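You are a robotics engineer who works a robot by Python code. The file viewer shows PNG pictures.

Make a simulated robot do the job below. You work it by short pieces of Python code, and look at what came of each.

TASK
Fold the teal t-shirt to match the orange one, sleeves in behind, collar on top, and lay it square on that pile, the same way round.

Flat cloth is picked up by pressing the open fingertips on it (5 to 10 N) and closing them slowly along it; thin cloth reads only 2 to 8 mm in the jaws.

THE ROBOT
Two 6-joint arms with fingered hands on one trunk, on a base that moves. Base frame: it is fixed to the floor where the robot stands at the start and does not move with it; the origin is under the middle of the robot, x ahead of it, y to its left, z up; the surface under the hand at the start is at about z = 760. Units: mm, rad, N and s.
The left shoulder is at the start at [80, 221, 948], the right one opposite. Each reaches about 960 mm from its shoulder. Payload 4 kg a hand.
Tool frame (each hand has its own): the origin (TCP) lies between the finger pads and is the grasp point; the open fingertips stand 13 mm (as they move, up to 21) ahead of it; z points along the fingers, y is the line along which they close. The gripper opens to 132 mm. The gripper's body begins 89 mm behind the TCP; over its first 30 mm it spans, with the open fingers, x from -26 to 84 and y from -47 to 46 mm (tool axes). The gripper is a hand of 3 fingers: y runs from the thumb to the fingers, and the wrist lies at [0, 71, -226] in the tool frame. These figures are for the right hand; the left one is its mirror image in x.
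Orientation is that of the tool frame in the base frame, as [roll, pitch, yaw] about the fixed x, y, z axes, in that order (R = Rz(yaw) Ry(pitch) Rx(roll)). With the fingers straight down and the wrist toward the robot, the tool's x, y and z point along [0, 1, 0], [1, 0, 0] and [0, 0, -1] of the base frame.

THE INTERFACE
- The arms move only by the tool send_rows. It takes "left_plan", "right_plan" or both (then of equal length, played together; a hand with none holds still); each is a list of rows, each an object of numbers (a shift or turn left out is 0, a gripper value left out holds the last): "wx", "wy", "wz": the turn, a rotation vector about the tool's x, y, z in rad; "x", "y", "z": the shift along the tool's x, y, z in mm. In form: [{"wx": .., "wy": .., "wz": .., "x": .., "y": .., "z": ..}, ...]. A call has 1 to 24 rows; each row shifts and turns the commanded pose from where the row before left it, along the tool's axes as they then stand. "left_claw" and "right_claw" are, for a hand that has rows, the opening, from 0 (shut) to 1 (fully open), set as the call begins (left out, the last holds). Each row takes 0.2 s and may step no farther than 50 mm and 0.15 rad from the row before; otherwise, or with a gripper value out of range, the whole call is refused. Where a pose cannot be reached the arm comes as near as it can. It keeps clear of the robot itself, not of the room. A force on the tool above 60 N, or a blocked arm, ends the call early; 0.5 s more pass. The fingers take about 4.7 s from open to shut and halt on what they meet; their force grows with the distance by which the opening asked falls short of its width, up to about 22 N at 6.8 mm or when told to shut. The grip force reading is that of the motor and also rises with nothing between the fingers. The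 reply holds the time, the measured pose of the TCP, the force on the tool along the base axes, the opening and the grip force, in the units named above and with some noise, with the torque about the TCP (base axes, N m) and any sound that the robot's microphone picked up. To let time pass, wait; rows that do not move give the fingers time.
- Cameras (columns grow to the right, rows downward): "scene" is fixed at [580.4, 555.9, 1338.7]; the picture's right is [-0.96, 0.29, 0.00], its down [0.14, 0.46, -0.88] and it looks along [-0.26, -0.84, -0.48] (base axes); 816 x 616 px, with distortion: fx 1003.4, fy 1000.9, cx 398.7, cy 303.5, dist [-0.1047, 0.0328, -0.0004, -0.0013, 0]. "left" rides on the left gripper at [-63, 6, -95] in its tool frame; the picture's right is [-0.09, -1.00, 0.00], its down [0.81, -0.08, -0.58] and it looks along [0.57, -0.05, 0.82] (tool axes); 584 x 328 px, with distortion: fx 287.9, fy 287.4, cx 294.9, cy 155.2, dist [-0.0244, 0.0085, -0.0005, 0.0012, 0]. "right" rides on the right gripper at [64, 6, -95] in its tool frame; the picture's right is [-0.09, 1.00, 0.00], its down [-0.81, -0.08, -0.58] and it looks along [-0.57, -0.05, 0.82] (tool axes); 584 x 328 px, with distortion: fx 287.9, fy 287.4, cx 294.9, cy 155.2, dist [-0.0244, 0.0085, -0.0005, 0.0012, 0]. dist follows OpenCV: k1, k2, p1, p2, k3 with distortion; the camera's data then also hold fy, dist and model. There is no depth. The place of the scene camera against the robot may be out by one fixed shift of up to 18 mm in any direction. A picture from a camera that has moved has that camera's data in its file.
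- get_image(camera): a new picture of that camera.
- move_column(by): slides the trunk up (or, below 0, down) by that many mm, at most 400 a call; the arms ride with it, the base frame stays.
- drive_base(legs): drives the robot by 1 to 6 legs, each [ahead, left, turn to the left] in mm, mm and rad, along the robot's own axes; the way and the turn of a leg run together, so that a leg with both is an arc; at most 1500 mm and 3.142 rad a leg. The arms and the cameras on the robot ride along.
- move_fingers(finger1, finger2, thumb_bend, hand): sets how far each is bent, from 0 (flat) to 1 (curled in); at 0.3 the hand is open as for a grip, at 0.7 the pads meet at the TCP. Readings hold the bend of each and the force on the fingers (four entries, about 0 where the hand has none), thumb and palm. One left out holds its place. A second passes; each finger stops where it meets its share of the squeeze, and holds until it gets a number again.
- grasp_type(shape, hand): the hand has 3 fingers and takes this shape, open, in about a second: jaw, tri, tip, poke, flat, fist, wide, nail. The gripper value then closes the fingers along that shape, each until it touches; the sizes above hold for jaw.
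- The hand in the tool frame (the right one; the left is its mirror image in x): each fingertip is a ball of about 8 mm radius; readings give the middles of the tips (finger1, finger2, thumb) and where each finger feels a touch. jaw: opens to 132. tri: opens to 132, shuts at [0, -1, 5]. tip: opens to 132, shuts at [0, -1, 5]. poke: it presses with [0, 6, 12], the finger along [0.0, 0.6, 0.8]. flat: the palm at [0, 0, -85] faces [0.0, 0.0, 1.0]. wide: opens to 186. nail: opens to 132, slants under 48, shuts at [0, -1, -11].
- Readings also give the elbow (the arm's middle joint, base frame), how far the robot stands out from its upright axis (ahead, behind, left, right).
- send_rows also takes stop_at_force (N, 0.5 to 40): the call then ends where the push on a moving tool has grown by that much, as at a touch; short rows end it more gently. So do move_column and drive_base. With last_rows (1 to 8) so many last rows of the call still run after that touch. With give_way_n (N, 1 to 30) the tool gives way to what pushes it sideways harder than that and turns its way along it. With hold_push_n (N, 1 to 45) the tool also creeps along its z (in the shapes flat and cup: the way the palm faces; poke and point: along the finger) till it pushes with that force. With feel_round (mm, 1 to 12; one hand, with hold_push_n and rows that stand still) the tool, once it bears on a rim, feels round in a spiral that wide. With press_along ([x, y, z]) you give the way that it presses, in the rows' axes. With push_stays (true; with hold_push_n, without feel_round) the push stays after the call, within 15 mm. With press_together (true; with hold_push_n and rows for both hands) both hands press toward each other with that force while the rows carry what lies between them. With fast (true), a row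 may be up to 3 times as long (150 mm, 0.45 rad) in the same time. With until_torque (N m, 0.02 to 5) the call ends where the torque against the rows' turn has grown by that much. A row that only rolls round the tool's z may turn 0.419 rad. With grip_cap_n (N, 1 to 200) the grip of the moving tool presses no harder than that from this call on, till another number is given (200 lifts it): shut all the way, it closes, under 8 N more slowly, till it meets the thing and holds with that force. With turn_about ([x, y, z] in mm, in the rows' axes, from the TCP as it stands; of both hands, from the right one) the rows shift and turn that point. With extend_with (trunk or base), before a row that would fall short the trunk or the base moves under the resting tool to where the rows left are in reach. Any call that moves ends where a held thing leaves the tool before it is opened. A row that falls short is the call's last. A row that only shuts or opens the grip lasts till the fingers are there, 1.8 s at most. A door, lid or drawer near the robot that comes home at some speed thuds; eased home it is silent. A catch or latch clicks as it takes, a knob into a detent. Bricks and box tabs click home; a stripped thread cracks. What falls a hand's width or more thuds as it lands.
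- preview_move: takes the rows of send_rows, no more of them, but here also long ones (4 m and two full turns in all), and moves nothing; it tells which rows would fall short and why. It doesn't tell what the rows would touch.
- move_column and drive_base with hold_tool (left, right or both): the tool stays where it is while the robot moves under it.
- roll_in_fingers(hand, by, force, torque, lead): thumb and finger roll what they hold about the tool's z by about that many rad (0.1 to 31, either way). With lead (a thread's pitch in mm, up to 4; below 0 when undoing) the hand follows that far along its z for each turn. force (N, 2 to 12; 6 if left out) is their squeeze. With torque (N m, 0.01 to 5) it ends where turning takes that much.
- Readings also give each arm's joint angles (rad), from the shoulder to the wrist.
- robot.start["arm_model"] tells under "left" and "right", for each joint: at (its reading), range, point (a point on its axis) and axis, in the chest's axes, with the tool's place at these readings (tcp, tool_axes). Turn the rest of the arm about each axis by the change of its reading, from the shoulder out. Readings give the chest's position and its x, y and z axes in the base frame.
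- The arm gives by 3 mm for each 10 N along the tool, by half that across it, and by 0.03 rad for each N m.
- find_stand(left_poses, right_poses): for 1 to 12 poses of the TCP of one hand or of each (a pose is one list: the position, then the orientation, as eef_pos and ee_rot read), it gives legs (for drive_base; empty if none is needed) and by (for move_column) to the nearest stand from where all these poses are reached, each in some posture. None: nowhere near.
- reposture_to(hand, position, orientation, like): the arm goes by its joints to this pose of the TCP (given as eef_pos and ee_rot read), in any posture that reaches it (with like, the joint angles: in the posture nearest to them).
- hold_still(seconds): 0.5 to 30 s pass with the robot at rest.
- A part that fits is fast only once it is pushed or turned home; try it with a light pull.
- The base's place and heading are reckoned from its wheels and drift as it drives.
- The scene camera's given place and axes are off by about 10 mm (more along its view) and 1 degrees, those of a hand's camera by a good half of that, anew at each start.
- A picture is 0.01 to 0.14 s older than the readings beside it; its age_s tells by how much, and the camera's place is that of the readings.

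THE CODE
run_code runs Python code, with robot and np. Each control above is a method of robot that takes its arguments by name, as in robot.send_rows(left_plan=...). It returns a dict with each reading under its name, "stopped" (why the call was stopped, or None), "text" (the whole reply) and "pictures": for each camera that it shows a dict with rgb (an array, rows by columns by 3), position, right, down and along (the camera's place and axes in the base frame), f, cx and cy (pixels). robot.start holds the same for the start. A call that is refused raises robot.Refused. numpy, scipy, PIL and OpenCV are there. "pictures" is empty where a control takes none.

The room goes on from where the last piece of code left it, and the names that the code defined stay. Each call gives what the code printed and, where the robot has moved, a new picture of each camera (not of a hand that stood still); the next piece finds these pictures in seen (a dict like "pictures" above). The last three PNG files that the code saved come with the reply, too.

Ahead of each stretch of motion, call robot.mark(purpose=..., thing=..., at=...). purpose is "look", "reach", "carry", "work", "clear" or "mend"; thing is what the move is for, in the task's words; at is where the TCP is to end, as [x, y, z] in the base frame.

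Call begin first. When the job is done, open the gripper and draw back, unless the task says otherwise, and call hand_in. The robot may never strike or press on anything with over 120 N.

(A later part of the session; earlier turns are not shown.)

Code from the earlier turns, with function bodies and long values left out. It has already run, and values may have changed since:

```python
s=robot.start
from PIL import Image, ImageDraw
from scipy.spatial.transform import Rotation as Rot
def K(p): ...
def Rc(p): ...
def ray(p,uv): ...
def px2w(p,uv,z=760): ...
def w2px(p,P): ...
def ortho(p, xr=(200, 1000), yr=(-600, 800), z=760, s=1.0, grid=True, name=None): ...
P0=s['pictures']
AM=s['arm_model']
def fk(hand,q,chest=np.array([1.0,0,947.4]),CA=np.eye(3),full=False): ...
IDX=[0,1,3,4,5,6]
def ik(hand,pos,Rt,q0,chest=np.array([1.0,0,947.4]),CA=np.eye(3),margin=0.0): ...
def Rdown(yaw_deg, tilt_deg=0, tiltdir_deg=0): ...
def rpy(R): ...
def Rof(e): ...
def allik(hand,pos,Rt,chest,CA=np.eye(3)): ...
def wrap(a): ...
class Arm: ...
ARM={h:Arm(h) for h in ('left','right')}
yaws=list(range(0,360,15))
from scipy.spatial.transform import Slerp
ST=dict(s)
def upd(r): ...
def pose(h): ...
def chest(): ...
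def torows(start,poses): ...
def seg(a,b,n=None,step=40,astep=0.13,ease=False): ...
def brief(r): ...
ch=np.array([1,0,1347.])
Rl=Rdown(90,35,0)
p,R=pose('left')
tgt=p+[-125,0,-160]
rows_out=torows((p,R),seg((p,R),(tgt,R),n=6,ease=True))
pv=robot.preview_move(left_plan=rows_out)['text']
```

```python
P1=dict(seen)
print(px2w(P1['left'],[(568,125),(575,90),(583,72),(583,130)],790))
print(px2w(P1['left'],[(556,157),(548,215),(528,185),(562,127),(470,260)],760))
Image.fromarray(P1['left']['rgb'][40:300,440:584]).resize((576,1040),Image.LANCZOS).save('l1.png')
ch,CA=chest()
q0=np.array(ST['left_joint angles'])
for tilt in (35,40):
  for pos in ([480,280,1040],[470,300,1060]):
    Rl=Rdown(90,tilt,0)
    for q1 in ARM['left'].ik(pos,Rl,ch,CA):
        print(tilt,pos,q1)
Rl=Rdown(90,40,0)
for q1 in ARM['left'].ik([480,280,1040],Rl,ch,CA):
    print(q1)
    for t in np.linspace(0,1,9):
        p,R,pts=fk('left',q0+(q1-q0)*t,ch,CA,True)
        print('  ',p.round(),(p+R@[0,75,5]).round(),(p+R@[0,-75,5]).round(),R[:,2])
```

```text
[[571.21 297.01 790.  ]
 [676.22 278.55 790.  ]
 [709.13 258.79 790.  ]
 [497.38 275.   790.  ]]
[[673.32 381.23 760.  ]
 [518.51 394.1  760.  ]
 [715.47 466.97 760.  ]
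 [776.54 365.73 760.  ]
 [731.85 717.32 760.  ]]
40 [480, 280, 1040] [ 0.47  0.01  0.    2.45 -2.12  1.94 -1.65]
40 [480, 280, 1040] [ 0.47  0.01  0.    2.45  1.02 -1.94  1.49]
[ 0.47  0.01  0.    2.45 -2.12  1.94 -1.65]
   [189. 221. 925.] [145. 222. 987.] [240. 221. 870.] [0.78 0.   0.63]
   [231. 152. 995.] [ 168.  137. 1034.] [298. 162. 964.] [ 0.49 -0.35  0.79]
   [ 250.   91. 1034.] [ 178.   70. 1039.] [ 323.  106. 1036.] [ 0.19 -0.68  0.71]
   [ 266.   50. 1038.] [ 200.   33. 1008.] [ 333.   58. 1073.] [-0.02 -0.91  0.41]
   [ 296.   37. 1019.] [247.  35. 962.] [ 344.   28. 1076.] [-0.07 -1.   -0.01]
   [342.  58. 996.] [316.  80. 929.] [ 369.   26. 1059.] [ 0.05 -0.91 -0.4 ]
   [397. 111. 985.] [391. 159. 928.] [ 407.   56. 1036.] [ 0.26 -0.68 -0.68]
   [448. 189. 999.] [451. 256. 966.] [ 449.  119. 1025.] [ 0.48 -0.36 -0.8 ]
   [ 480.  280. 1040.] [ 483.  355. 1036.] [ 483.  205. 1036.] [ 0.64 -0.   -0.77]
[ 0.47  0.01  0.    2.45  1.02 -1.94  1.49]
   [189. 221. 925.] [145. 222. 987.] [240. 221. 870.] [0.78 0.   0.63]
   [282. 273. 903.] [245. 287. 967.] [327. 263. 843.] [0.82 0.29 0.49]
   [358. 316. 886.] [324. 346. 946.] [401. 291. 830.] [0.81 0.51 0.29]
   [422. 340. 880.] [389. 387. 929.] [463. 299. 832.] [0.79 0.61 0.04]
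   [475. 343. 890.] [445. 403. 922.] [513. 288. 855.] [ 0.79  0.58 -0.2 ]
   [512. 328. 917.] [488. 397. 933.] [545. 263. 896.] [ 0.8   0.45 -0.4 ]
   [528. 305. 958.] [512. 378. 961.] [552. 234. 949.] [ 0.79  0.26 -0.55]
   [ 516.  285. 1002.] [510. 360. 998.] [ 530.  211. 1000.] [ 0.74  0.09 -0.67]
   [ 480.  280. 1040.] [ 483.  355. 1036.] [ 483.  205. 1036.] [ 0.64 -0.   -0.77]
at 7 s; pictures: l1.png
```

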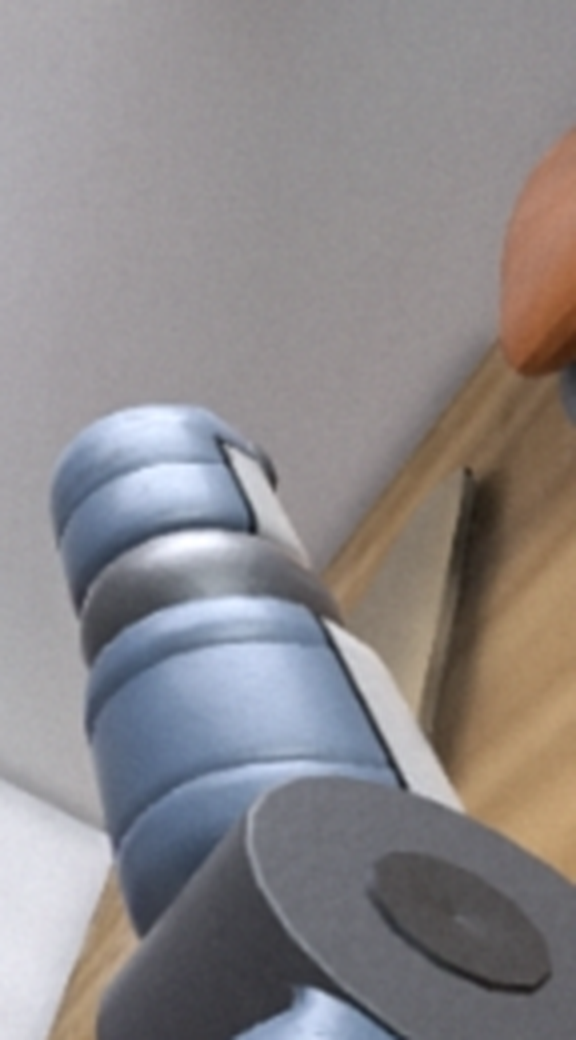

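```python
def show(h,pos,R,ch_=None):
    c,CA_=chest()
    if ch_ is not None: c=ch_
    so=ARM[h].ik(pos,R,c,CA_,lim=False)
    so=[q for q in so if abs(q[0])<1.87]
    print(h,np.round(pos),' | '.join('%s m=%.2f'%(q[IDX],ARM[h].margin(q)) for q in so))
for pos,R in [([600,-300,770],Rdown(84,25,-40)),([600,-220,870],Rdown(84,25,-40)),([600,-130,780],Rdown(84,30,-40)),
              ([620,-30,770],Rdown(84,15,0)),([620,-110,870],Rdown(84,20,0)),([620,-200,780],Rdown(84,30,30)),
              ([670,-100,770],Rdown(120,20,0)),([500,-100,950],Rdown(120,20,0)),([320,-100,780],Rdown(120,0,0)),([600,280,820],Rdown(140,10,0))]:
    show('left',pos,R)
for pos,R in [([330,-280,770],Rdown(264,0,0)),([330,-200,870],Rdown(264,15,0)),([330,-110,780],Rdown(264,30,-90)),
              ([340,-10,770],Rdown(264,0,0)),([340,-100,870],Rdown(264,15,0)),([340,-180,780],Rdown(264,30,90))]:
    show('right',pos,R)
for tilt,pos in ((40,[470,170,1050]),(45,[480,170,1080]),(45,[480,130,1080])):
    show('left',pos,Rdown(90,tilt,0)); show('left',pos,Rdown(95,tilt,5))
```

```text
left [ 600 -300  770] [-0.71  0.79  0.43 -2.07  0.64 -1.81] m=0.40 | [-0.71  0.79  0.43  1.07 -0.64  1.33] m=0.40
left [ 600 -220  870] [-0.6   0.49  1.26 -2.39  1.06 -1.35] m=0.47 | [-0.6   0.49  1.26  0.75 -1.06  1.79] m=0.94
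left [ 600 -130  780] [-0.44  0.31  1.23 -2.17  0.99 -1.73] m=0.69 | [-0.44  0.31  1.23  0.97 -0.99  1.41] m=1.02
left [620 -30 770] [-0.35  0.39  1.22 -2.52  1.25 -1.51] m=0.34 | [-0.35  0.39  1.22  0.62 -1.25  1.63] m=0.76
left [ 620 -110  870] [-0.51  0.45  1.4  -2.64  1.31 -1.29] m=0.22 | [-0.51  0.45  1.4   0.5  -1.31  1.85] m=0.70
left [ 620 -200  780] [-0.74  0.71  0.71 -3.01  0.88 -1.14] m=-0.15 | [-0.74  0.71  0.71  0.13 -0.88  2.  ] m=0.67
left [ 670 -100  770] [-0.5   0.48  1.02 -2.76  0.64 -0.87] m=0.10 | [-0.5   0.48  1.02  0.38 -0.64  2.27] m=0.73
left [ 500 -100  950] [-0.7   0.17  2.01 -3.07  1.27 -0.45] m=-0.21 | [-0.7   0.17  2.01  0.07 -1.27  2.69] m=0.31
left [ 320 -100  780] [-0.9  -0.13  1.92 -3.04  1.09 -0.16] m=-0.18 | [-0.9  -0.13  1.92  0.1  -1.09  2.98] m=0.02
left [600 280 820] [ 0.24  0.17  1.66 -2.53  1.25 -1.  ] m=0.34 | [ 0.24  0.17  1.66  0.62 -1.25  2.14] m=0.76
right [ 330 -280  770] [ 0.49 -0.28  2.02 -2.45  1.95 -1.76] m=0.06 | [ 0.49 -0.28  2.02  0.7  -1.95  1.38] m=0.06
right [ 330 -200  870] [ 0.26 -0.49  2.43 -2.37  1.75 -1.6 ] m=0.14 | [ 0.26 -0.49  2.43  0.77 -1.75  1.54] m=0.14
right [ 330 -110  780] [-0.59 -0.23  2.02 -3.04  1.64 -0.88] m=-0.18 | [-0.59 -0.23  2.02  0.1  -1.64  2.26] m=0.37
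right [340 -10 770] [-0.51 -0.25  1.99 -2.57  1.34 -0.98] m=0.29 | [-0.51 -0.25  1.99  0.57 -1.34  2.17] m=0.57
right [ 340 -100  870] [-0.25 -0.45  2.41 -2.55  1.46 -1.22] m=0.16 | [-0.25 -0.45  2.41  0.59 -1.46  1.92] m=0.16
right [ 340 -180  780] [ 0.48 -0.25  1.84 -1.95  1.96 -1.65] m=0.05 | [ 0.48 -0.25  1.84  1.2  -1.96  1.49] m=0.05
left [ 470  170 1050] [ 0.08 -0.07  2.57 -2.37  1.78 -1.45] m=-0.01 | [ 0.08 -0.07  2.57  0.77 -1.78  1.69] m=-0.01
left [ 470  170 1050] [ 0.03 -0.08  2.59 -2.47  1.73 -1.39] m=-0.03 | [ 0.03 -0.08  2.59  0.67 -1.73  1.75] m=-0.03
left [ 480  170 1080] [ 0.08 -0.03  2.61 -2.37  1.77 -1.46] m=-0.04 | [ 0.08 -0.03  2.61  0.77 -1.77  1.68] m=-0.04
left [ 480  170 1080] [ 0.02 -0.05  2.63 -2.48  1.72 -1.4 ] m=-0.06 | [ 0.02 -0.05  2.63  0.66 -1.72  1.74] m=-0.06
left [ 480  130 1080] [-0.08 -0.03  2.61 -2.5   1.71 -1.39] m=-0.04 | [-0.08 -0.03  2.61  0.65 -1.71  1.75] m=-0.04
left [ 480  130 1080] [-0.15 -0.04  2.62 -2.61  1.67 -1.32] m=-0.05 | [-0.15 -0.04  2.62  0.53 -1.67  1.82] m=-0.05
at 7 s; pictures: none, as the robot has not moved
```

```python
def solA(h,pos,R,near=None):
    c,CA_=chest()
    so=[q for q in ARM[h].ik(pos,R,c,CA_,lim=False) if abs(q[0])<1.87 and q[5]<0]
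    return so[0] if so else None
for tilt,yw,pos in ((40,90,[500,290,1050]),(45,90,[520,290,1090]),(45,90,[540,250,1100]),(50,90,[540,250,1120]),(40,90,[540,200,1080]),(45,90,[560,200,1120])):
    Rl=Rdown(yw,tilt,0); q1=solA('left',pos,Rl)
    print(tilt,pos,q1,ARM['left'].margin(q1),'cam',(pos+Rl@[-63,6,-95]).round())
    for t in (0.25,0.375,0.5,0.625):
        p,R,pts=fk('left',q0+(q1-q0)*t,ch,CA,True)
        print('    thumb',(p+R@[0,-75,5]).round(),'cam',(p+R@[-63,6,-95]).round())
```

```text
40 [500, 290, 1050] [ 0.47  0.08  0.    2.4   1.03 -1.95  1.52] 0.05447650718329511 cam [ 487.  296. 1163.]
    thumb [407. 292. 828.] cam [303. 222. 897.]
    thumb [473. 300. 831.] cam [377. 254. 927.]
    thumb [527. 290. 855.] cam [437. 279. 966.]
    thumb [562. 267. 899.] cam [ 480.  293. 1014.]
45 [520, 290, 1090] [ 0.46  0.16  0.    2.41  1.06 -1.93  1.55] 0.08037324760794307 cam [ 497.  296. 1202.]
    thumb [418. 293. 837.] cam [312. 224. 904.]
    thumb [489. 303. 847.] cam [389. 257. 939.]
    thumb [547. 293. 879.] cam [451. 283. 985.]
    thumb [584. 270. 931.] cam [ 495.  297. 1040.]
45 [540, 250, 1100] [ 0.32  0.19  0.    2.41  0.96 -1.88  1.62] 0.12683767528487722 cam [ 517.  256. 1212.]
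    thumb [425. 281. 843.] cam [315. 216. 907.]
    thumb [499. 285. 856.] cam [395. 243. 945.]
    thumb [559. 270. 889.] cam [460. 261. 993.]
    thumb [597. 241. 940.] cam [ 506.  269. 1048.]
50 [540, 250, 1120] [ 0.33  0.18  0.    2.45  0.98 -1.84  1.58] 0.11185108976907587 cam [ 508.  256. 1229.]
    thumb [425. 283. 851.] cam [315. 217. 913.]
    thumb [500. 289. 868.] cam [394. 244. 954.]
    thumb [560. 275. 905.] cam [ 457.  264. 1005.]
    thumb [598. 247. 959.] cam [ 502.  273. 1063.]
40 [540, 200, 1080] [ 0.16  0.18  0.    2.4   0.84 -1.86  1.71] 0.1431670666165903 cam [ 527.  206. 1193.]
    thumb [425. 266. 842.] cam [312. 205. 906.]
    thumb [499. 261. 853.] cam [394. 224. 942.]
    thumb [557. 239. 881.] cam [460. 234. 986.]
    thumb [593. 203. 926.] cam [ 508.  234. 1037.]
45 [560, 200, 1120] [ 0.15  0.26  0.    2.4   0.85 -1.85  1.72] 0.15408481885931935 cam [ 537.  206. 1232.]
    thumb [435. 266. 850.] cam [321. 205. 911.]
    thumb [514. 262. 867.] cam [406. 225. 953.]
    thumb [576. 240. 903.] cam [ 474.  235. 1003.]
    thumb [614. 204. 955.] cam [ 523.  235. 1061.]
at 7 s; pictures: none, as the robot has not moved
```

```python
pos=[540,250,1100]; Rl=Rdown(90,45,0); q1=solA('left',pos,Rl)
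robot.mark(purpose='look',thing='orange t-shirt on the pile',at=pos)
r=brief(robot.reposture_to(hand='left',position=pos,orientation=rpy(Rl),like=[float(v) for v in q1]))
pl=robot.get_image(camera='left')['pictures']['left']
Image.fromarray(pl['rgb']).resize((1752,984),Image.LANCZOS).save('l2.png')
ortho(pl,xr=(200,850),yr=(-250,650),z=760,s=1.6,name='o_left.png')
```

```text
Traceback (most recent call last):
  File "code10", line 4, in <module>
    r=brief(robot.reposture_to(hand='left',position=pos,orientation=rpy(Rl),like=[float(v) for v in q1]))
            ~~~~~~~~~~~~~~~~~~^^^^^^^^^^^^^^^^^^^^^^^^^^^^^^^^^^^^^^^^^^^^^^^^^^^^^^^^^^^^^^^^^^^^^^^^^^
Refused: it found no way there; nothing moved
at 7 s; pictures: scene
```

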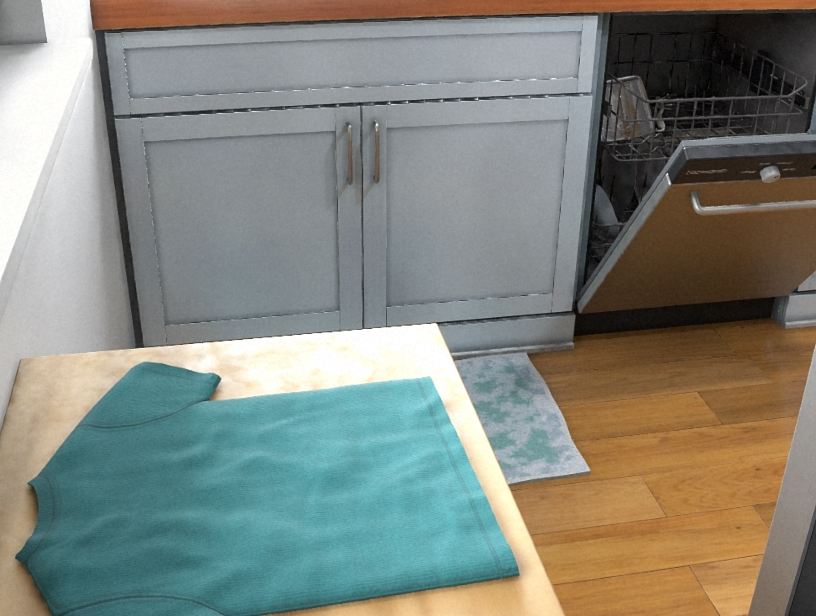

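```python
def ss(x): x=np.clip(x,0,1); return x*x*(3-2*x)
def resample(poses,n=None,step=46,astep=0.14,ease=True):
    d=[0]
    for (a,Ra),(b,Rb) in zip(poses[:-1],poses[1:]):
        d.append(d[-1]+max(np.linalg.norm(np.array(b)-a)/step,Rot.from_matrix(Ra.T@Rb).magnitude()/astep)+1e-9)
    d=np.array(d)
    if n is None: n=int(np.ceil(d[-1]))+(1 if ease else 0)
    w=np.ones(n)
    if ease and n>2: w[0]=w[-1]=0.5
    ts=np.cumsum(w)/w.sum()*d[-1]; ts[-1]=d[-1]
    Pp=np.array([p for p,_ in poses],float); sl=Slerp(d,Rot.from_matrix(np.array([R for _,R in poses])))
    return [(np.array([np.interp(t,d,Pp[:,i]) for i in range(3)]),sl(t).as_matrix()) for t in ts]
def jpath(h,qs,end=None):
    c,CA_=chest(); ps=[fk(h,q,c,CA_) for q in qs]
    p0,R0=pose(h); dp0=p0-ps[0][0]; dw0=Rot.from_matrix(R0@ps[0][1].T).as_rotvec()
    dp1=np.zeros(3) if end is None else np.array(end[0])-ps[-1][0]; dw1=np.zeros(3) if end is None else Rot.from_matrix(end[1]@ps[-1][1].T).as_rotvec()
    N=len(ps)-1
    return [(p+dp0*(1-i/N)+dp1*i/N,Rot.from_rotvec(dw0*(1-i/N)+dw1*i/N).as_matrix()@R) for i,(p,R) in enumerate(ps)]
q0=np.array(ST['left_joint angles'])
qs=[]
for t in np.linspace(0,1,101):
    a=np.array([ss((t-0.36)/0.64),1-(1-t)**1.5,0,1-(1-t)**1.5,ss((t-0.36)/0.64),t,ss((t-0.33)/0.67)])
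    qs.append(q0+(q1-q0)*a)
path=resample(jpath('left',qs,(pos,Rl)))
print(len(path))
for p,R in path: print(p.round(),(p+R@[0,-75,5]).round(),(p+R@[0,75,5]).round(),solA('left',p,R))
rowsL=torows(pose('left'),path)
print(robot.preview_move(left_plan=rowsL)['text'])
```

```text
26
[211. 221. 926.] [263. 221. 871.] [168. 222. 987.] [-0.   -1.    0.    1.76 -3.14 -0.8  -3.14]
[256. 221. 930.] [307. 221. 875.] [212. 222. 992.] [-0.   -0.93  0.    1.8  -3.14 -0.69 -3.14]
[300. 221. 938.] [352. 221. 883.] [ 257.  222. 1000.] [ 0.06 -0.86  0.    1.84  3.03 -0.59 -3.04]
[344. 221. 950.] [395. 221. 895.] [ 300.  222. 1011.] [ 0.   -0.79  0.    1.88  3.14 -0.47 -3.13]
[386. 221. 965.] [437. 221. 910.] [ 343.  222. 1027.] [ 0.   -0.72  0.    1.92  3.14 -0.35 -3.14]
[427. 221. 984.] [477. 221. 928.] [ 384.  222. 1046.] [ 0.   -0.65  0.    1.96  3.14 -0.23 -3.14]
[ 466.  221. 1006.] [515. 221. 950.] [ 424.  222. 1069.] [ 0.   -0.57  0.    2.    3.14 -0.1  -3.13]
[ 503.  221. 1032.] [551. 221. 974.] [ 462.  222. 1095.] [ 0.   -0.49  0.    2.04  0.   -0.04  0.  ]
[ 537.  225. 1060.] [ 585.  223. 1001.] [ 498.  227. 1124.] [ 0.   -0.4   0.    2.09  0.   -0.2   0.03]
[ 565.  239. 1086.] [ 611.  230. 1027.] [ 528.  249. 1151.] [ 0.01 -0.32  0.    2.13  0.04 -0.35  0.12]
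[ 582.  253. 1102.] [ 626.  237. 1044.] [ 546.  271. 1166.] [ 0.03 -0.27  0.    2.16  0.09 -0.46  0.21]
[ 593.  266. 1113.] [ 636.  242. 1056.] [ 559.  292. 1175.] [ 0.05 -0.23  0.    2.18  0.14 -0.55  0.3 ]
[ 602.  277. 1121.] [ 644.  246. 1067.] [ 570.  311. 1179.] [ 0.06 -0.19  0.    2.21  0.19 -0.64  0.39]
[ 609.  286. 1127.] [ 649.  247. 1076.] [ 578.  328. 1180.] [ 0.08 -0.15  0.    2.22  0.25 -0.71  0.49]
[ 615.  293. 1130.] [ 653.  247. 1084.] [ 586.  342. 1179.] [ 0.1  -0.12  0.    2.24  0.31 -0.79  0.58]
[ 619.  297. 1133.] [ 656.  246. 1092.] [ 592.  353. 1175.] [ 0.12 -0.09  0.    2.26  0.36 -0.87  0.68]
[ 623.  300. 1134.] [ 657.  242. 1099.] [ 598.  361. 1170.] [ 0.14 -0.06  0.    2.28  0.43 -0.94  0.78]
[ 624.  299. 1134.] [ 656.  237. 1106.] [ 602.  365. 1163.] [ 0.16 -0.03  0.    2.29  0.49 -1.02  0.88]
[ 624.  296. 1134.] [ 653.  230. 1112.] [ 605.  366. 1156.] [ 0.19  0.    0.    2.31  0.56 -1.1   0.99]
[ 622.  291. 1134.] [ 647.  222. 1118.] [ 605.  363. 1147.] [ 0.21  0.03  0.    2.33  0.63 -1.19  1.1 ]
[ 616.  283. 1133.] [ 638.  212. 1124.] [ 604.  357. 1139.] [ 0.23  0.06  0.    2.34  0.7  -1.28  1.21]
[ 607.  273. 1131.] [ 626.  201. 1127.] [ 598.  348. 1131.] [ 0.26  0.1   0.    2.36  0.77 -1.38  1.32]
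[ 593.  263. 1127.] [ 608.  189. 1128.] [ 588.  338. 1122.] [ 0.28  0.13  0.    2.38  0.85 -1.5   1.44]
[ 574.  254. 1121.] [ 584.  179. 1122.] [ 571.  328. 1113.] [ 0.31  0.16  0.    2.39  0.91 -1.65  1.55]
[ 551.  250. 1109.] [ 557.  175. 1108.] [ 552.  325. 1103.] [ 0.32  0.18  0.    2.41  0.96 -1.81  1.61]
[ 540.  250. 1100.] [ 544.  175. 1096.] [ 544.  325. 1096.] [ 0.32  0.19  0.    2.41  0.96 -1.88  1.62]
Traceback (most recent call last):
  File "code11", line 29, in <module>
    print(robot.preview_move(left_plan=rowsL)['text'])
          ~~~~~~~~~~~~~~~~~~^^^^^^^^^^^^^^^^^
Refused: the rows must be a list of 1 to 24 entries
at 7 s; pictures: none, as the robot has not moved
```

```python
qs=[]
for t in np.linspace(0,1,101):
    e=1-(1-t)**1.3
    a=np.array([ss((t-0.30)/0.70),e,0,e,ss((t-0.30)/0.70),1-(1-t)**1.25,np.clip((t-0.30)/0.70,0,1)**1.1])
    qs.append(q0+(q1-q0)*a)
path=resample(jpath('left',qs,(pos,Rl)),step=48,astep=0.146)
print(len(path))
for p,R in path: print(p.round(),(p+R@[0,-75,5]).round(),(p+R@[0,75,5]).round(),solA('left',p,R))
rowsL=torows(pose('left'),path)
if len(path)<=24: print(robot.preview_move(left_plan=rowsL)['text'])
```

```text
21
[212. 221. 921.] [262. 221. 865.] [170. 222. 983.] [-0.   -1.01  0.    1.76 -3.14 -0.78 -3.14]
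[259. 221. 916.] [307. 221. 858.] [220. 222. 980.] [-0.   -0.94  0.    1.8  -3.14 -0.63 -3.14]
[306. 221. 914.] [352. 221. 854.] [269. 222. 980.] [-0.06 -0.87  0.    1.84 -3.02 -0.49  3.04]
[353. 221. 916.] [396. 221. 854.] [320. 222. 983.] [ 0.   -0.79  0.    1.88  3.14 -0.33 -3.14]
[400. 221. 923.] [440. 221. 859.] [370. 222. 991.] [ 0.   -0.72  0.    1.92  3.14 -0.16 -3.14]
[446. 221. 934.] [482. 221. 868.] [ 419.  222. 1004.] [ 0.   -0.63  0.    1.96 -0.01 -0.02  0.01]
[490. 226. 950.] [522. 223. 883.] [ 467.  229. 1022.] [ 0.   -0.55  0.    2.01  0.   -0.21  0.05]
[522. 240. 966.] [552. 230. 897.] [ 502.  251. 1037.] [ 0.01 -0.47  0.    2.05  0.03 -0.38  0.15]
[545. 253. 979.] [572. 235. 911.] [ 527.  273. 1049.] [ 0.03 -0.41  0.    2.08  0.08 -0.51  0.24]
[562. 264. 990.] [588. 238. 924.] [ 546.  293. 1057.] [ 0.04 -0.35  0.    2.11  0.13 -0.63  0.33]
[ 575.  273. 1000.] [600. 239. 938.] [ 561.  310. 1063.] [ 0.07 -0.3   0.    2.14  0.2  -0.74  0.42]
[ 586.  279. 1010.] [609. 237. 952.] [ 573.  325. 1068.] [ 0.09 -0.25  0.    2.17  0.27 -0.85  0.51]
[ 595.  282. 1020.] [616. 233. 968.] [ 583.  335. 1072.] [ 0.11 -0.2   0.    2.2   0.34 -0.96  0.6 ]
[ 601.  283. 1031.] [620. 226. 985.] [ 591.  342. 1075.] [ 0.14 -0.16  0.    2.22  0.42 -1.07  0.69]
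[ 604.  280. 1043.] [ 621.  218. 1004.] [ 596.  345. 1079.] [ 0.17 -0.11  0.    2.25  0.51 -1.19  0.79]
[ 604.  274. 1056.] [ 618.  207. 1026.] [ 599.  344. 1084.] [ 0.2  -0.05  0.    2.28  0.61 -1.3   0.9 ]
[ 599.  267. 1071.] [ 609.  196. 1048.] [ 598.  339. 1090.] [ 0.24  0.    0.    2.31  0.7  -1.43  1.03]
[ 588.  258. 1086.] [ 594.  185. 1070.] [ 592.  332. 1096.] [ 0.27  0.06  0.    2.34  0.81 -1.57  1.17]
[ 571.  251. 1098.] [ 573.  176. 1088.] [ 577.  326. 1101.] [ 0.3   0.12  0.    2.37  0.9  -1.71  1.34]
[ 549.  249. 1102.] [ 551.  174. 1097.] [ 555.  324. 1100.] [ 0.32  0.18  0.    2.4   0.95 -1.84  1.53]
[ 540.  250. 1100.] [ 544.  175. 1096.] [ 544.  325. 1096.] [ 0.32  0.19  0.    2.41  0.96 -1.88  1.62]
every row is in reach
left fingertips at the last pose, as now bent (base frame): [[551.0, 323.0, 1107.0], [534.0, 323.0, 1090.0], [542.0, 174.0, 1099.0]]
at 7 s; pictures: scene
```

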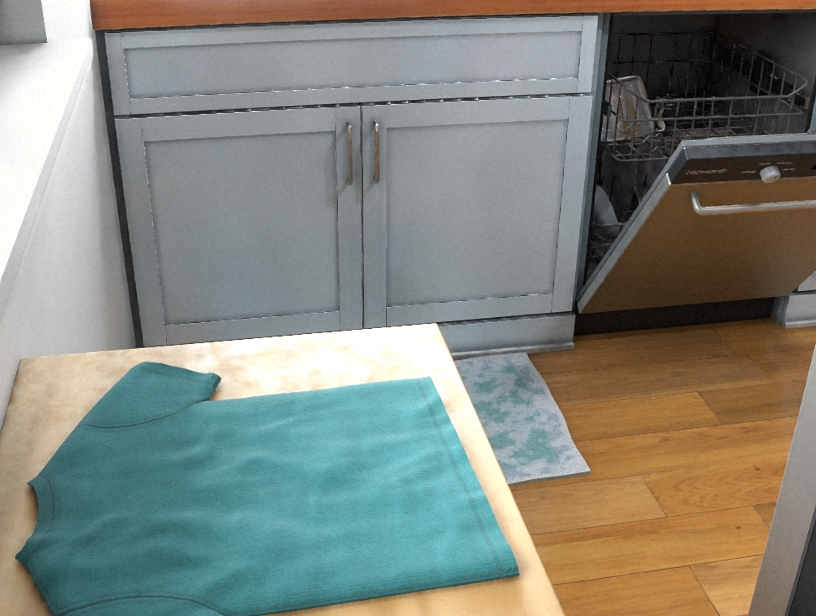

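```python
jp=jpath('left',qs,(pos,Rl))
jp=[(p+np.array([0,0,28*np.sin(np.pi*min(1,i/80))]),R) for i,(p,R) in enumerate(jp)]
path=resample(jp,step=48,astep=0.146)
rowsL=torows(pose('left'),path)
pv=robot.preview_move(left_plan=rowsL)['text']; print(len(path),pv)
if 'every row is in reach' in pv:
    robot.mark(purpose='look',thing='orange t-shirt on the pile',at=pos)
    r=brief(robot.send_rows(left_plan=rowsL))
    pl=robot.get_image(camera='left')['pictures']['left']
    Image.fromarray(pl['rgb']).resize((1752,984),Image.LANCZOS).save('l2.png')
    ortho(pl,xr=(200,850),yr=(-250,650),z=760,s=1.6,name='o_left.png')
```

```text
21 every row is in reach
left fingertips at the last pose, as now bent (base frame): [[551.0, 324.0, 1107.0], [534.0, 324.0, 1090.0], [542.0, 175.0, 1099.0]]
t 12.9 stopped None
left pos [539.2, 250.1, 1102.1] rot [3.139, 0.791, 3.138] F [-7.1, -6.7, 1.9] open 131.8 grip 0.1 q [0.325, 0.188, 0.0, 2.428, 0.967, -1.887, 1.621]
right pos [269.2, -209.0, 1387.5] rot [3.142, 0.002, 1.574] F [0.3, 0.3, 0.0] open 131.8 grip 0.1 q [-0.047, 1.319, 0.0, 2.278, -0.03, 1.99, 0.021]
["left joints allow a turn about the tool's z of: [0.175, -1.396]"]
at 13 s; pictures: scene, left, l2.png, o_left.png
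```

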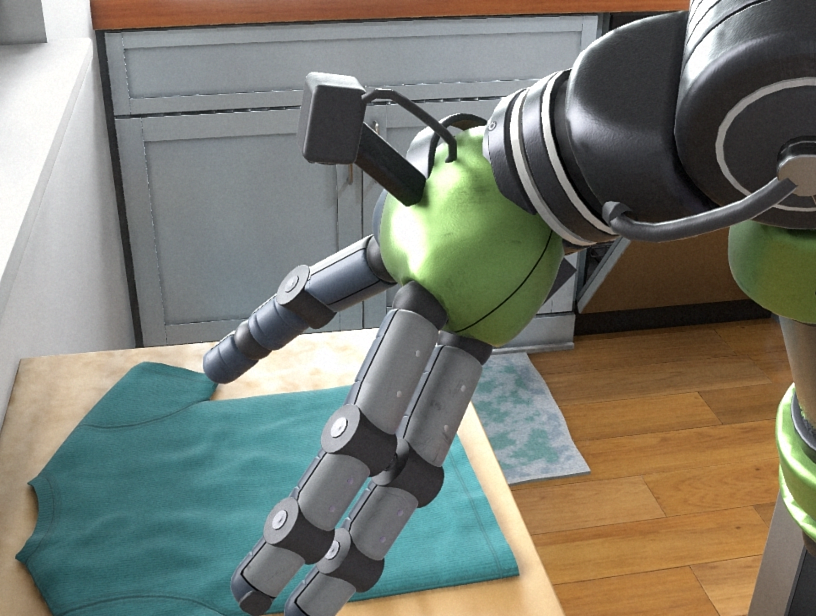

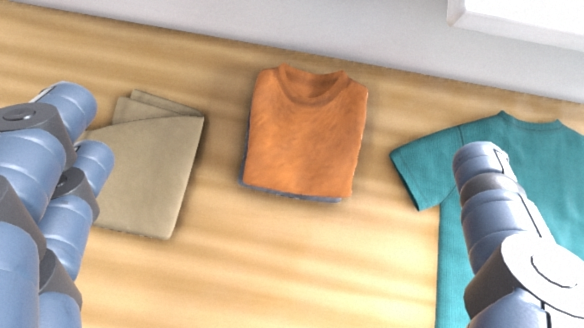

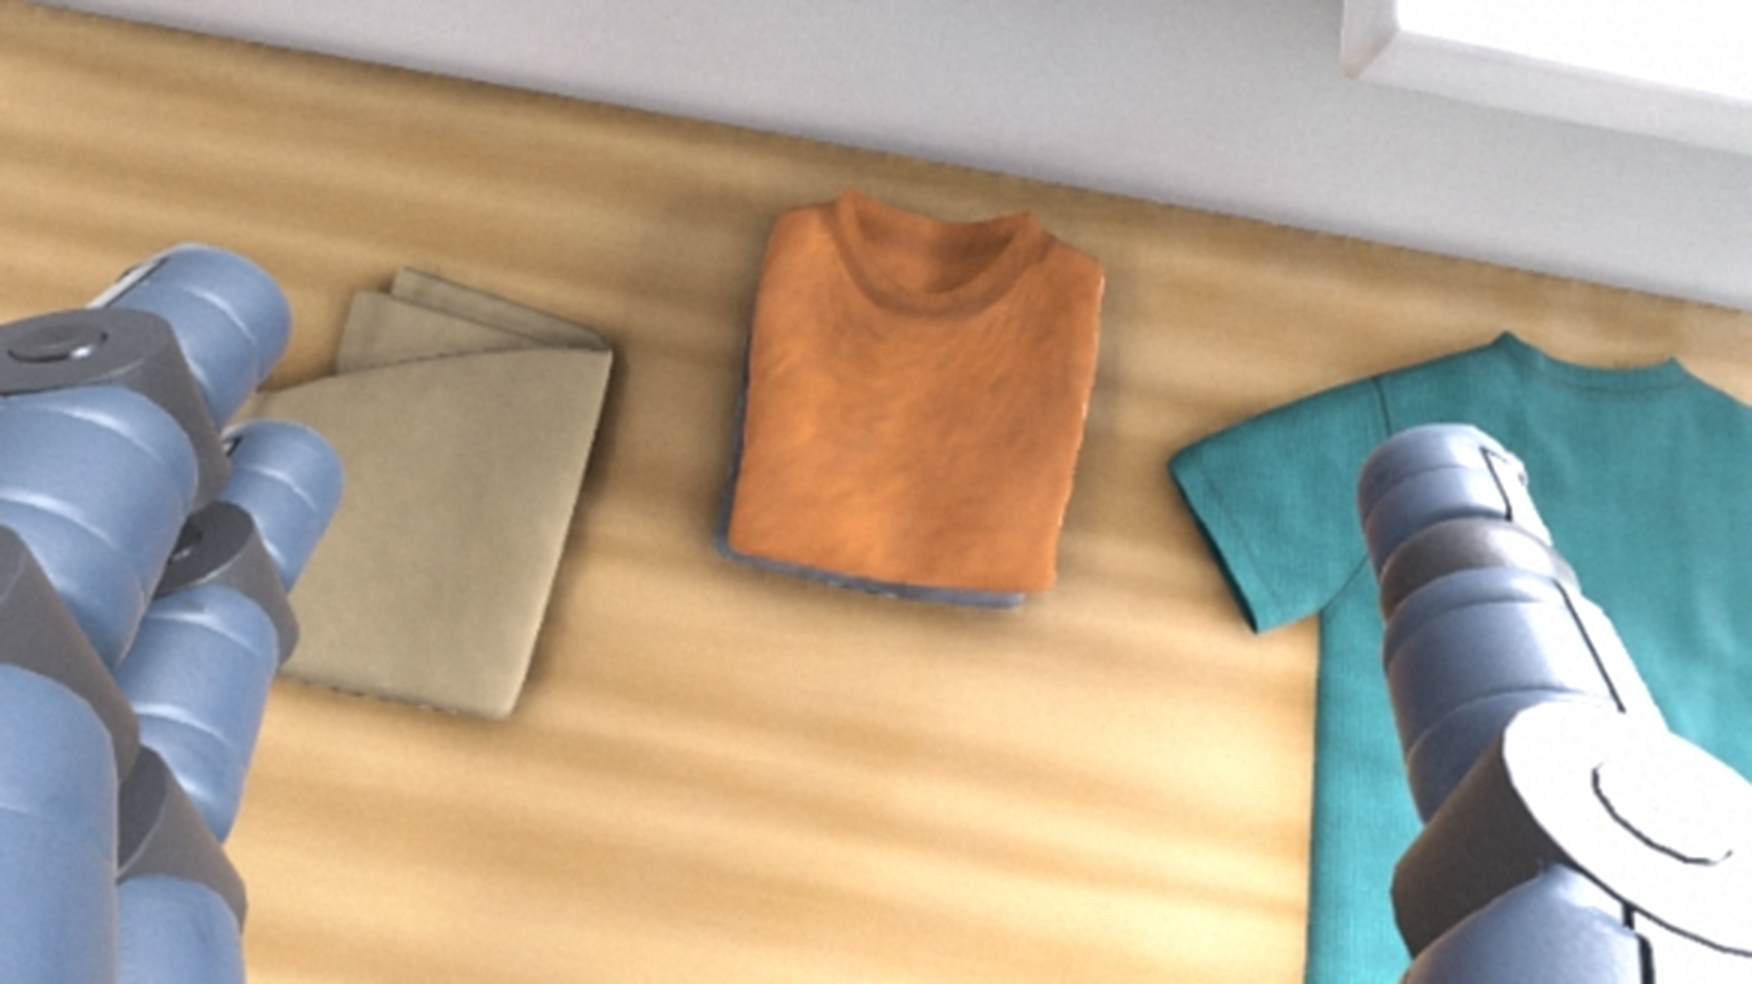

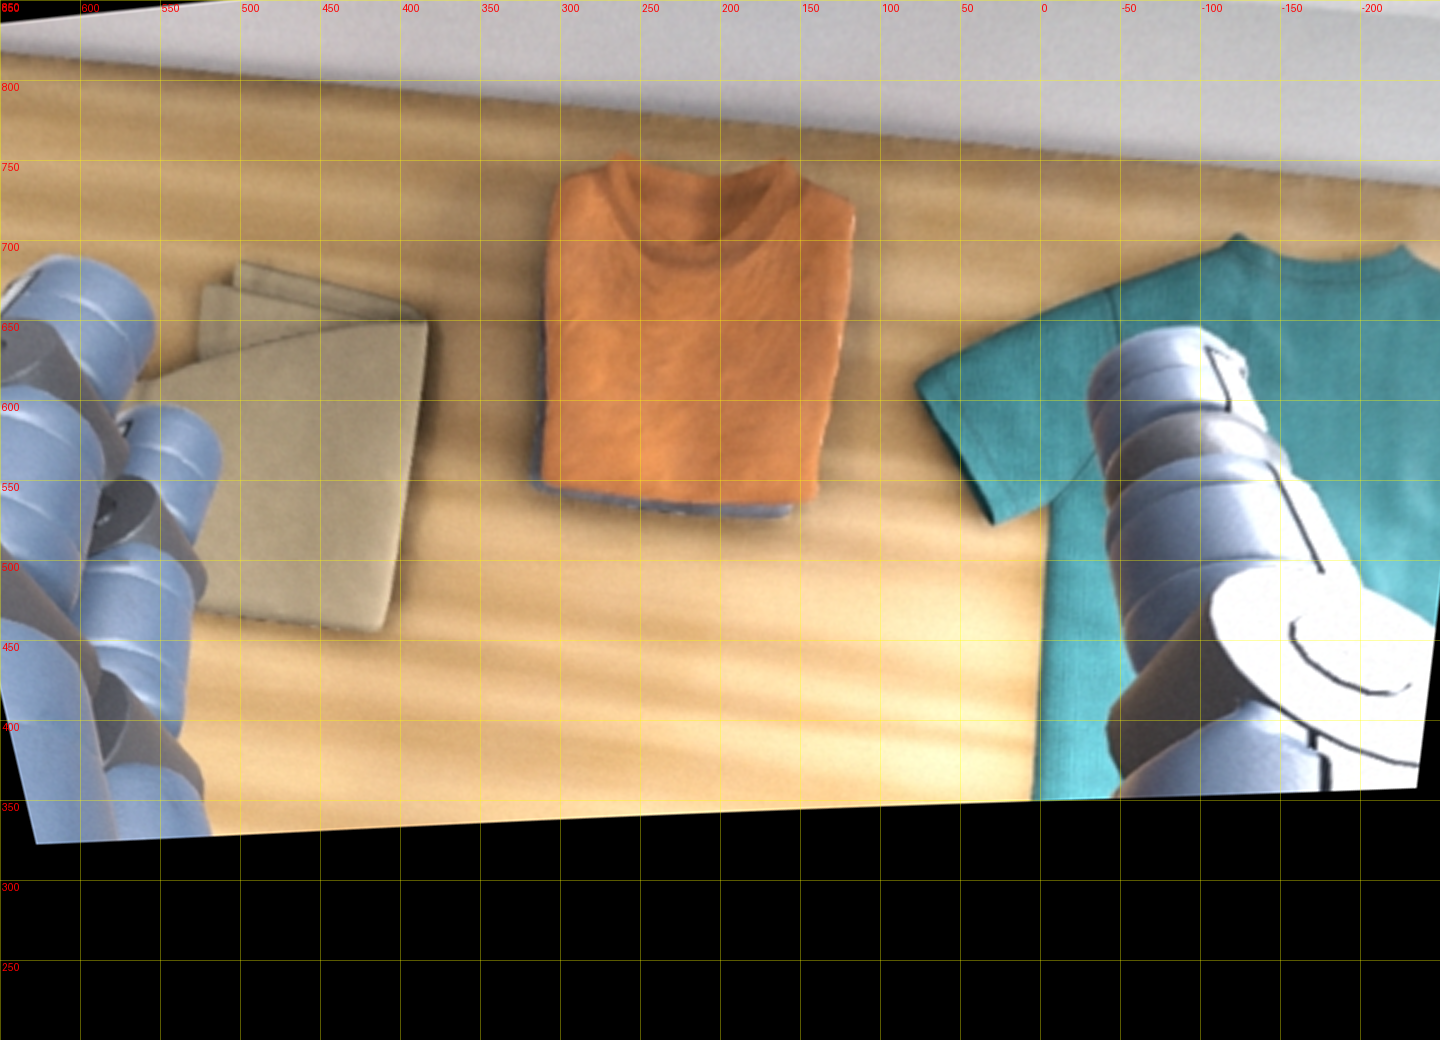

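```python
g=robot.get_image(camera='left'); print(g['text'])
def avg(cam,n=4):
    ps=[robot.get_image(camera=cam)['pictures'][cam] for _ in range(n)]
    p=dict(ps[-1]); p['rgb']=np.mean([q['rgb'].astype(float) for q in ps],0).round().astype(np.uint8); return p
PL2=avg('left')
def tri(obs):
    A=np.zeros((3,3)); b=np.zeros(3)
    for p,uv in obs:
        d=ray(p,[uv])[0]; d/=np.linalg.norm(d); M=np.eye(3)-np.outer(d,d); A+=M; b+=M@np.array(p['position'])
    X=np.linalg.solve(A,b)
    return X,[np.round(w2px(p,X)[0]-uv,1) for p,uv in obs]
print('orange near-left',tri([(P1['left'],(571,131)),(PL2,(243,181))]))
print('beige corner',tri([(P1['left'],(557,157)),(PL2,(204,116))]))
print('collar L',tri([(P0['scene'],(16,557)),(PL2,(502,110.5))]))
print('collar R',tri([(P0['scene'],(28,483)),(PL2,(557.5,119))]))
W=px2w(PL2,[(10,2),(200,33),(400,67),(580,103)]); print('wall',W)
k,b=np.polyfit(W[:,1],W[:,0],1); print(k,b,np.degrees(np.arctan(k)))
def onwall(p,uv,off=0):
    d=ray(p,[uv])[0]; o=np.array(p['position']); t=(k*o[1]+b-off-o[0])/(d[0]-k*d[1]); return o+d*t
for off in (0,20,40,60):
    print(off,'left cam',onwall(PL2,(452,26),off),onwall(PL2,(465,11),off),onwall(PL2,(583,35),off),'scene',onwall(P0['scene'],(90,40),off),onwall(P0['scene'],(2,278),off),onwall(P0['scene'],(92,58),off),onwall(P0['scene'],(2,305),off))
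ortho(PL2,xr=(480,800),yr=(60,380),z=795,s=3,name='o_pile.png')
Image.fromarray(P1['scene']['rgb'][0:420,0:260]).resize((780,1260),Image.LANCZOS).save('sill.png')
```

```text
taken
orange near-left (array([549.51, 301.74, 788.11]), [array([-3.3,  4.1]), array([ 3.7, -0.8])])
beige corner (array([650.49, 376.88, 763.91]), [array([-2.4,  2.6]), array([ 3.2, -0.6])])
collar L (array([ 703.81, -123.3 ,  761.58]), [array([1. , 0.7]), array([ 0.4, -0.5])])
collar R (array([ 696.83, -226.93,  759.33]), [array([-0.3, -0.2]), array([-0.2,  0.1])])
wall [[ 822.46  729.26  760.  ]
 [ 796.28  407.51  760.  ]
 [ 767.03   59.19  760.  ]
 [ 730.82 -273.23  760.  ]]
0.0906520964969898 758.2381768279728 5.179824568695664
0 left cam [762.2   43.66 886.82] [762.35  45.4  916.16] [ 748.4  -108.49  914.04] scene [  591.79 -1836.09   780.37] [ 713.99 -488.06  845.03] [  592.69 -1826.18   740.71] [ 716.4  -461.57  825.63]
20 left cam [743.64  59.6  911.37] [743.79  61.21 938.5 ] [730.89 -81.11 936.54] scene [  590.79 -1626.48   829.3 ] [ 702.29 -396.58  888.29] [  591.61 -1617.44   793.11] [ 704.48 -372.41  870.59]
40 left cam [725.09  75.54 935.92] [725.22  77.02 960.85] [713.37 -53.72 959.04] scene [  589.8  -1416.87   878.22] [ 690.58 -305.1   931.55] [  590.54 -1408.7    845.51] [ 692.56 -283.25  915.55]
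60 left cam [706.53  91.48 960.47] [706.65  92.83 983.19] [695.85 -26.34 981.54] scene [  588.8  -1207.26   927.15] [ 678.87 -213.61  974.81] [  589.46 -1199.96   897.91] [ 680.64 -194.09  960.51]
at 13 s; pictures: o_pile.png, sill.png
```

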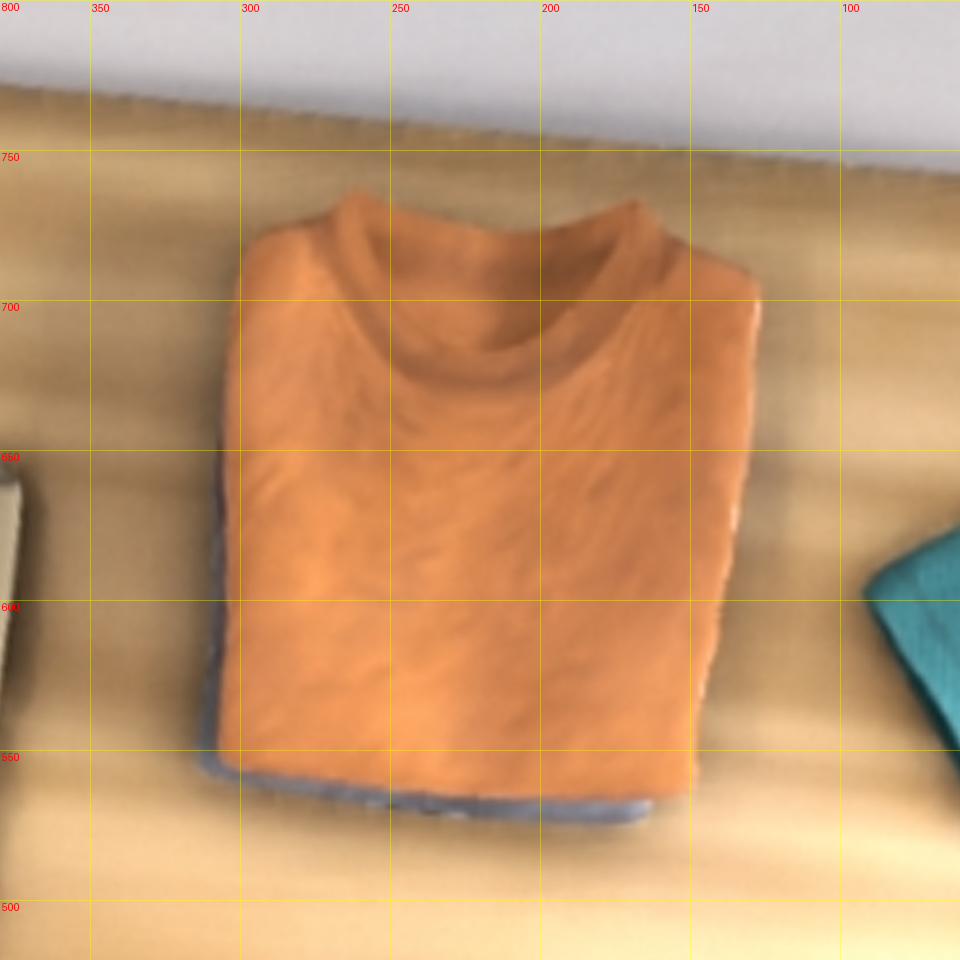

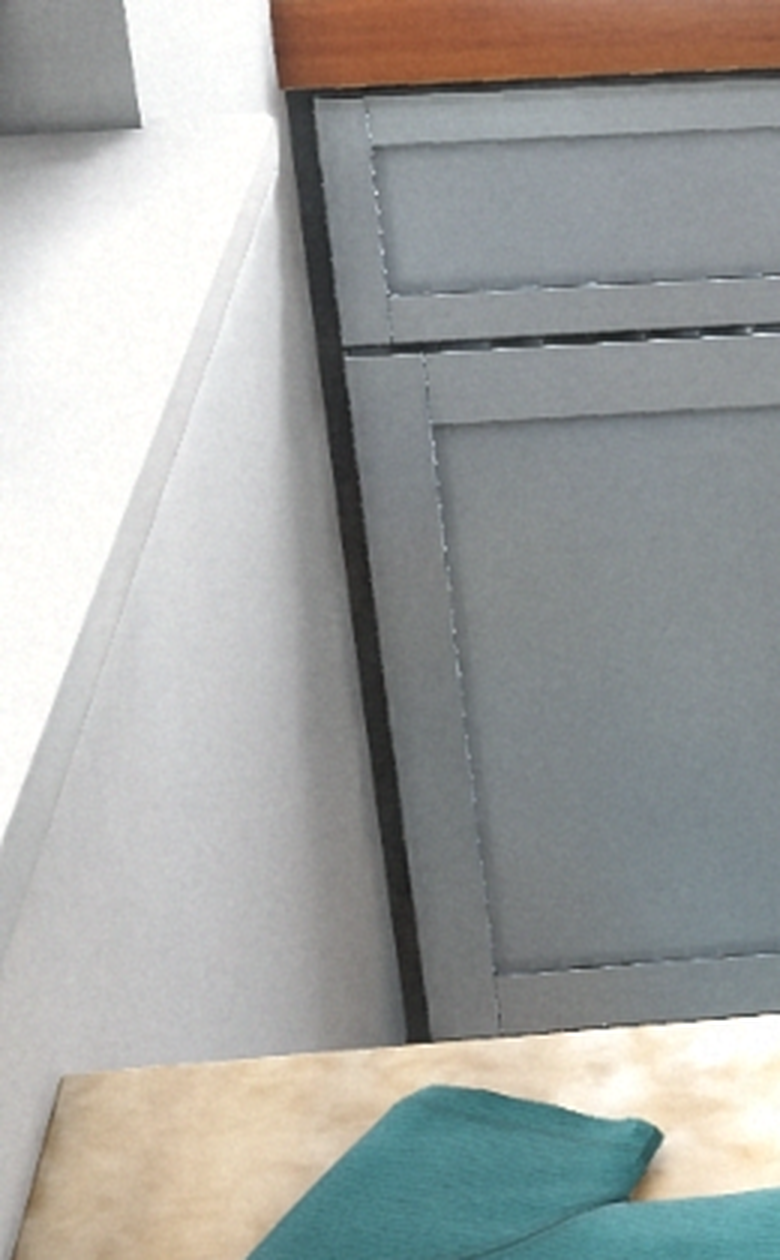

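```python
for h in (860,880,900,910,920,940,960):
    a=px2w(P0['scene'],[(89,40),(2,278)],h); l=px2w(PL2,[(465,11),(583,35)],h)
    kk,bb=np.polyfit(a[:,1],a[:,0],1); k2,b2=np.polyfit(l[:,1],l[:,0],1)
    print(h,'scene line',round(kk,3),round(bb),'left line',round(k2,3),round(b2), 'end y',l[0,1].round())
r=brief(robot.hold_still(seconds=0.5))
print(r['left_moment'],r['left_finger forces'])
PS=P1['scene']
# shirt outline
print(px2w(PL2,[(390,154),(418,210),(440,202),(435,327),(459,126),(502,110.5),(557.5,119)],762))
print(px2w(PS,[(431,377),(519,575),(28,483),(16,557),(136,365),(146,362),(220,377),(211,400),(80,424),(300,392),(370,383),(400,595),(300,607)],762))
ortho(PS,xr=(250,750),yr=(-460,60),z=762,s=2.4,name='o_scene.png')
```

```text
860 scene line 0.113 762 left line 0.103 808 end y 6.0
880 scene line 0.113 751 left line 0.103 790 end y 20.0
900 scene line 0.113 741 left line 0.103 772 end y 34.0
910 scene line 0.113 736 left line 0.103 763 end y 41.0
920 scene line 0.113 731 left line 0.103 754 end y 48.0
940 scene line 0.113 721 left line 0.103 736 end y 62.0
960 scene line 0.113 711 left line 0.103 718 end y 76.0
t 13.4 stopped None
left pos [539.1, 250.1, 1102.0] rot [3.139, 0.791, 3.138] F [-6.9, -6.7, 2.1] open 131.8 grip 0.0 q [0.325, 0.188, 0.0, 2.428, 0.967, -1.887, 1.621]
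right pos [269.3, -209.0, 1387.5] rot [3.142, 0.002, 1.574] F [0.0, 0.2, -0.3] open 131.8 grip 0.0 q [-0.047, 1.319, 0.0, 2.278, -0.03, 1.99, 0.021]
[0.63, -0.43, 0.79] [0.1, 0.1, 0.0, 0.0, 0.0, 0.1]
[[ 610.5    77.18  762.  ]
 [ 523.03   30.87  762.  ]
 [ 537.94   -5.82  762.  ]
 [ 350.95    5.65  762.  ]
 [ 668.04  -42.59  762.  ]
 [ 702.69 -122.03  762.  ]
 [ 696.04 -224.46  762.  ]]
[[ 287.47 -286.37  762.  ]
 [ 313.36   13.63  762.  ]
 [ 696.05 -222.89  762.  ]
 [ 704.53 -123.93  762.  ]
 [ 585.27 -401.33  762.  ]
 [ 574.29 -404.45  762.  ]
 [ 501.05 -351.17  762.  ]
 [ 516.11 -310.49  762.  ]
 [ 647.13 -305.15  762.  ]
 [ 425.82 -298.71  762.  ]
 [ 352.16 -294.06  762.  ]
 [ 411.38    6.35  762.  ]
 [ 489.36   -3.77  762.  ]]
at 13 s; pictures: scene, o_scene.png
```

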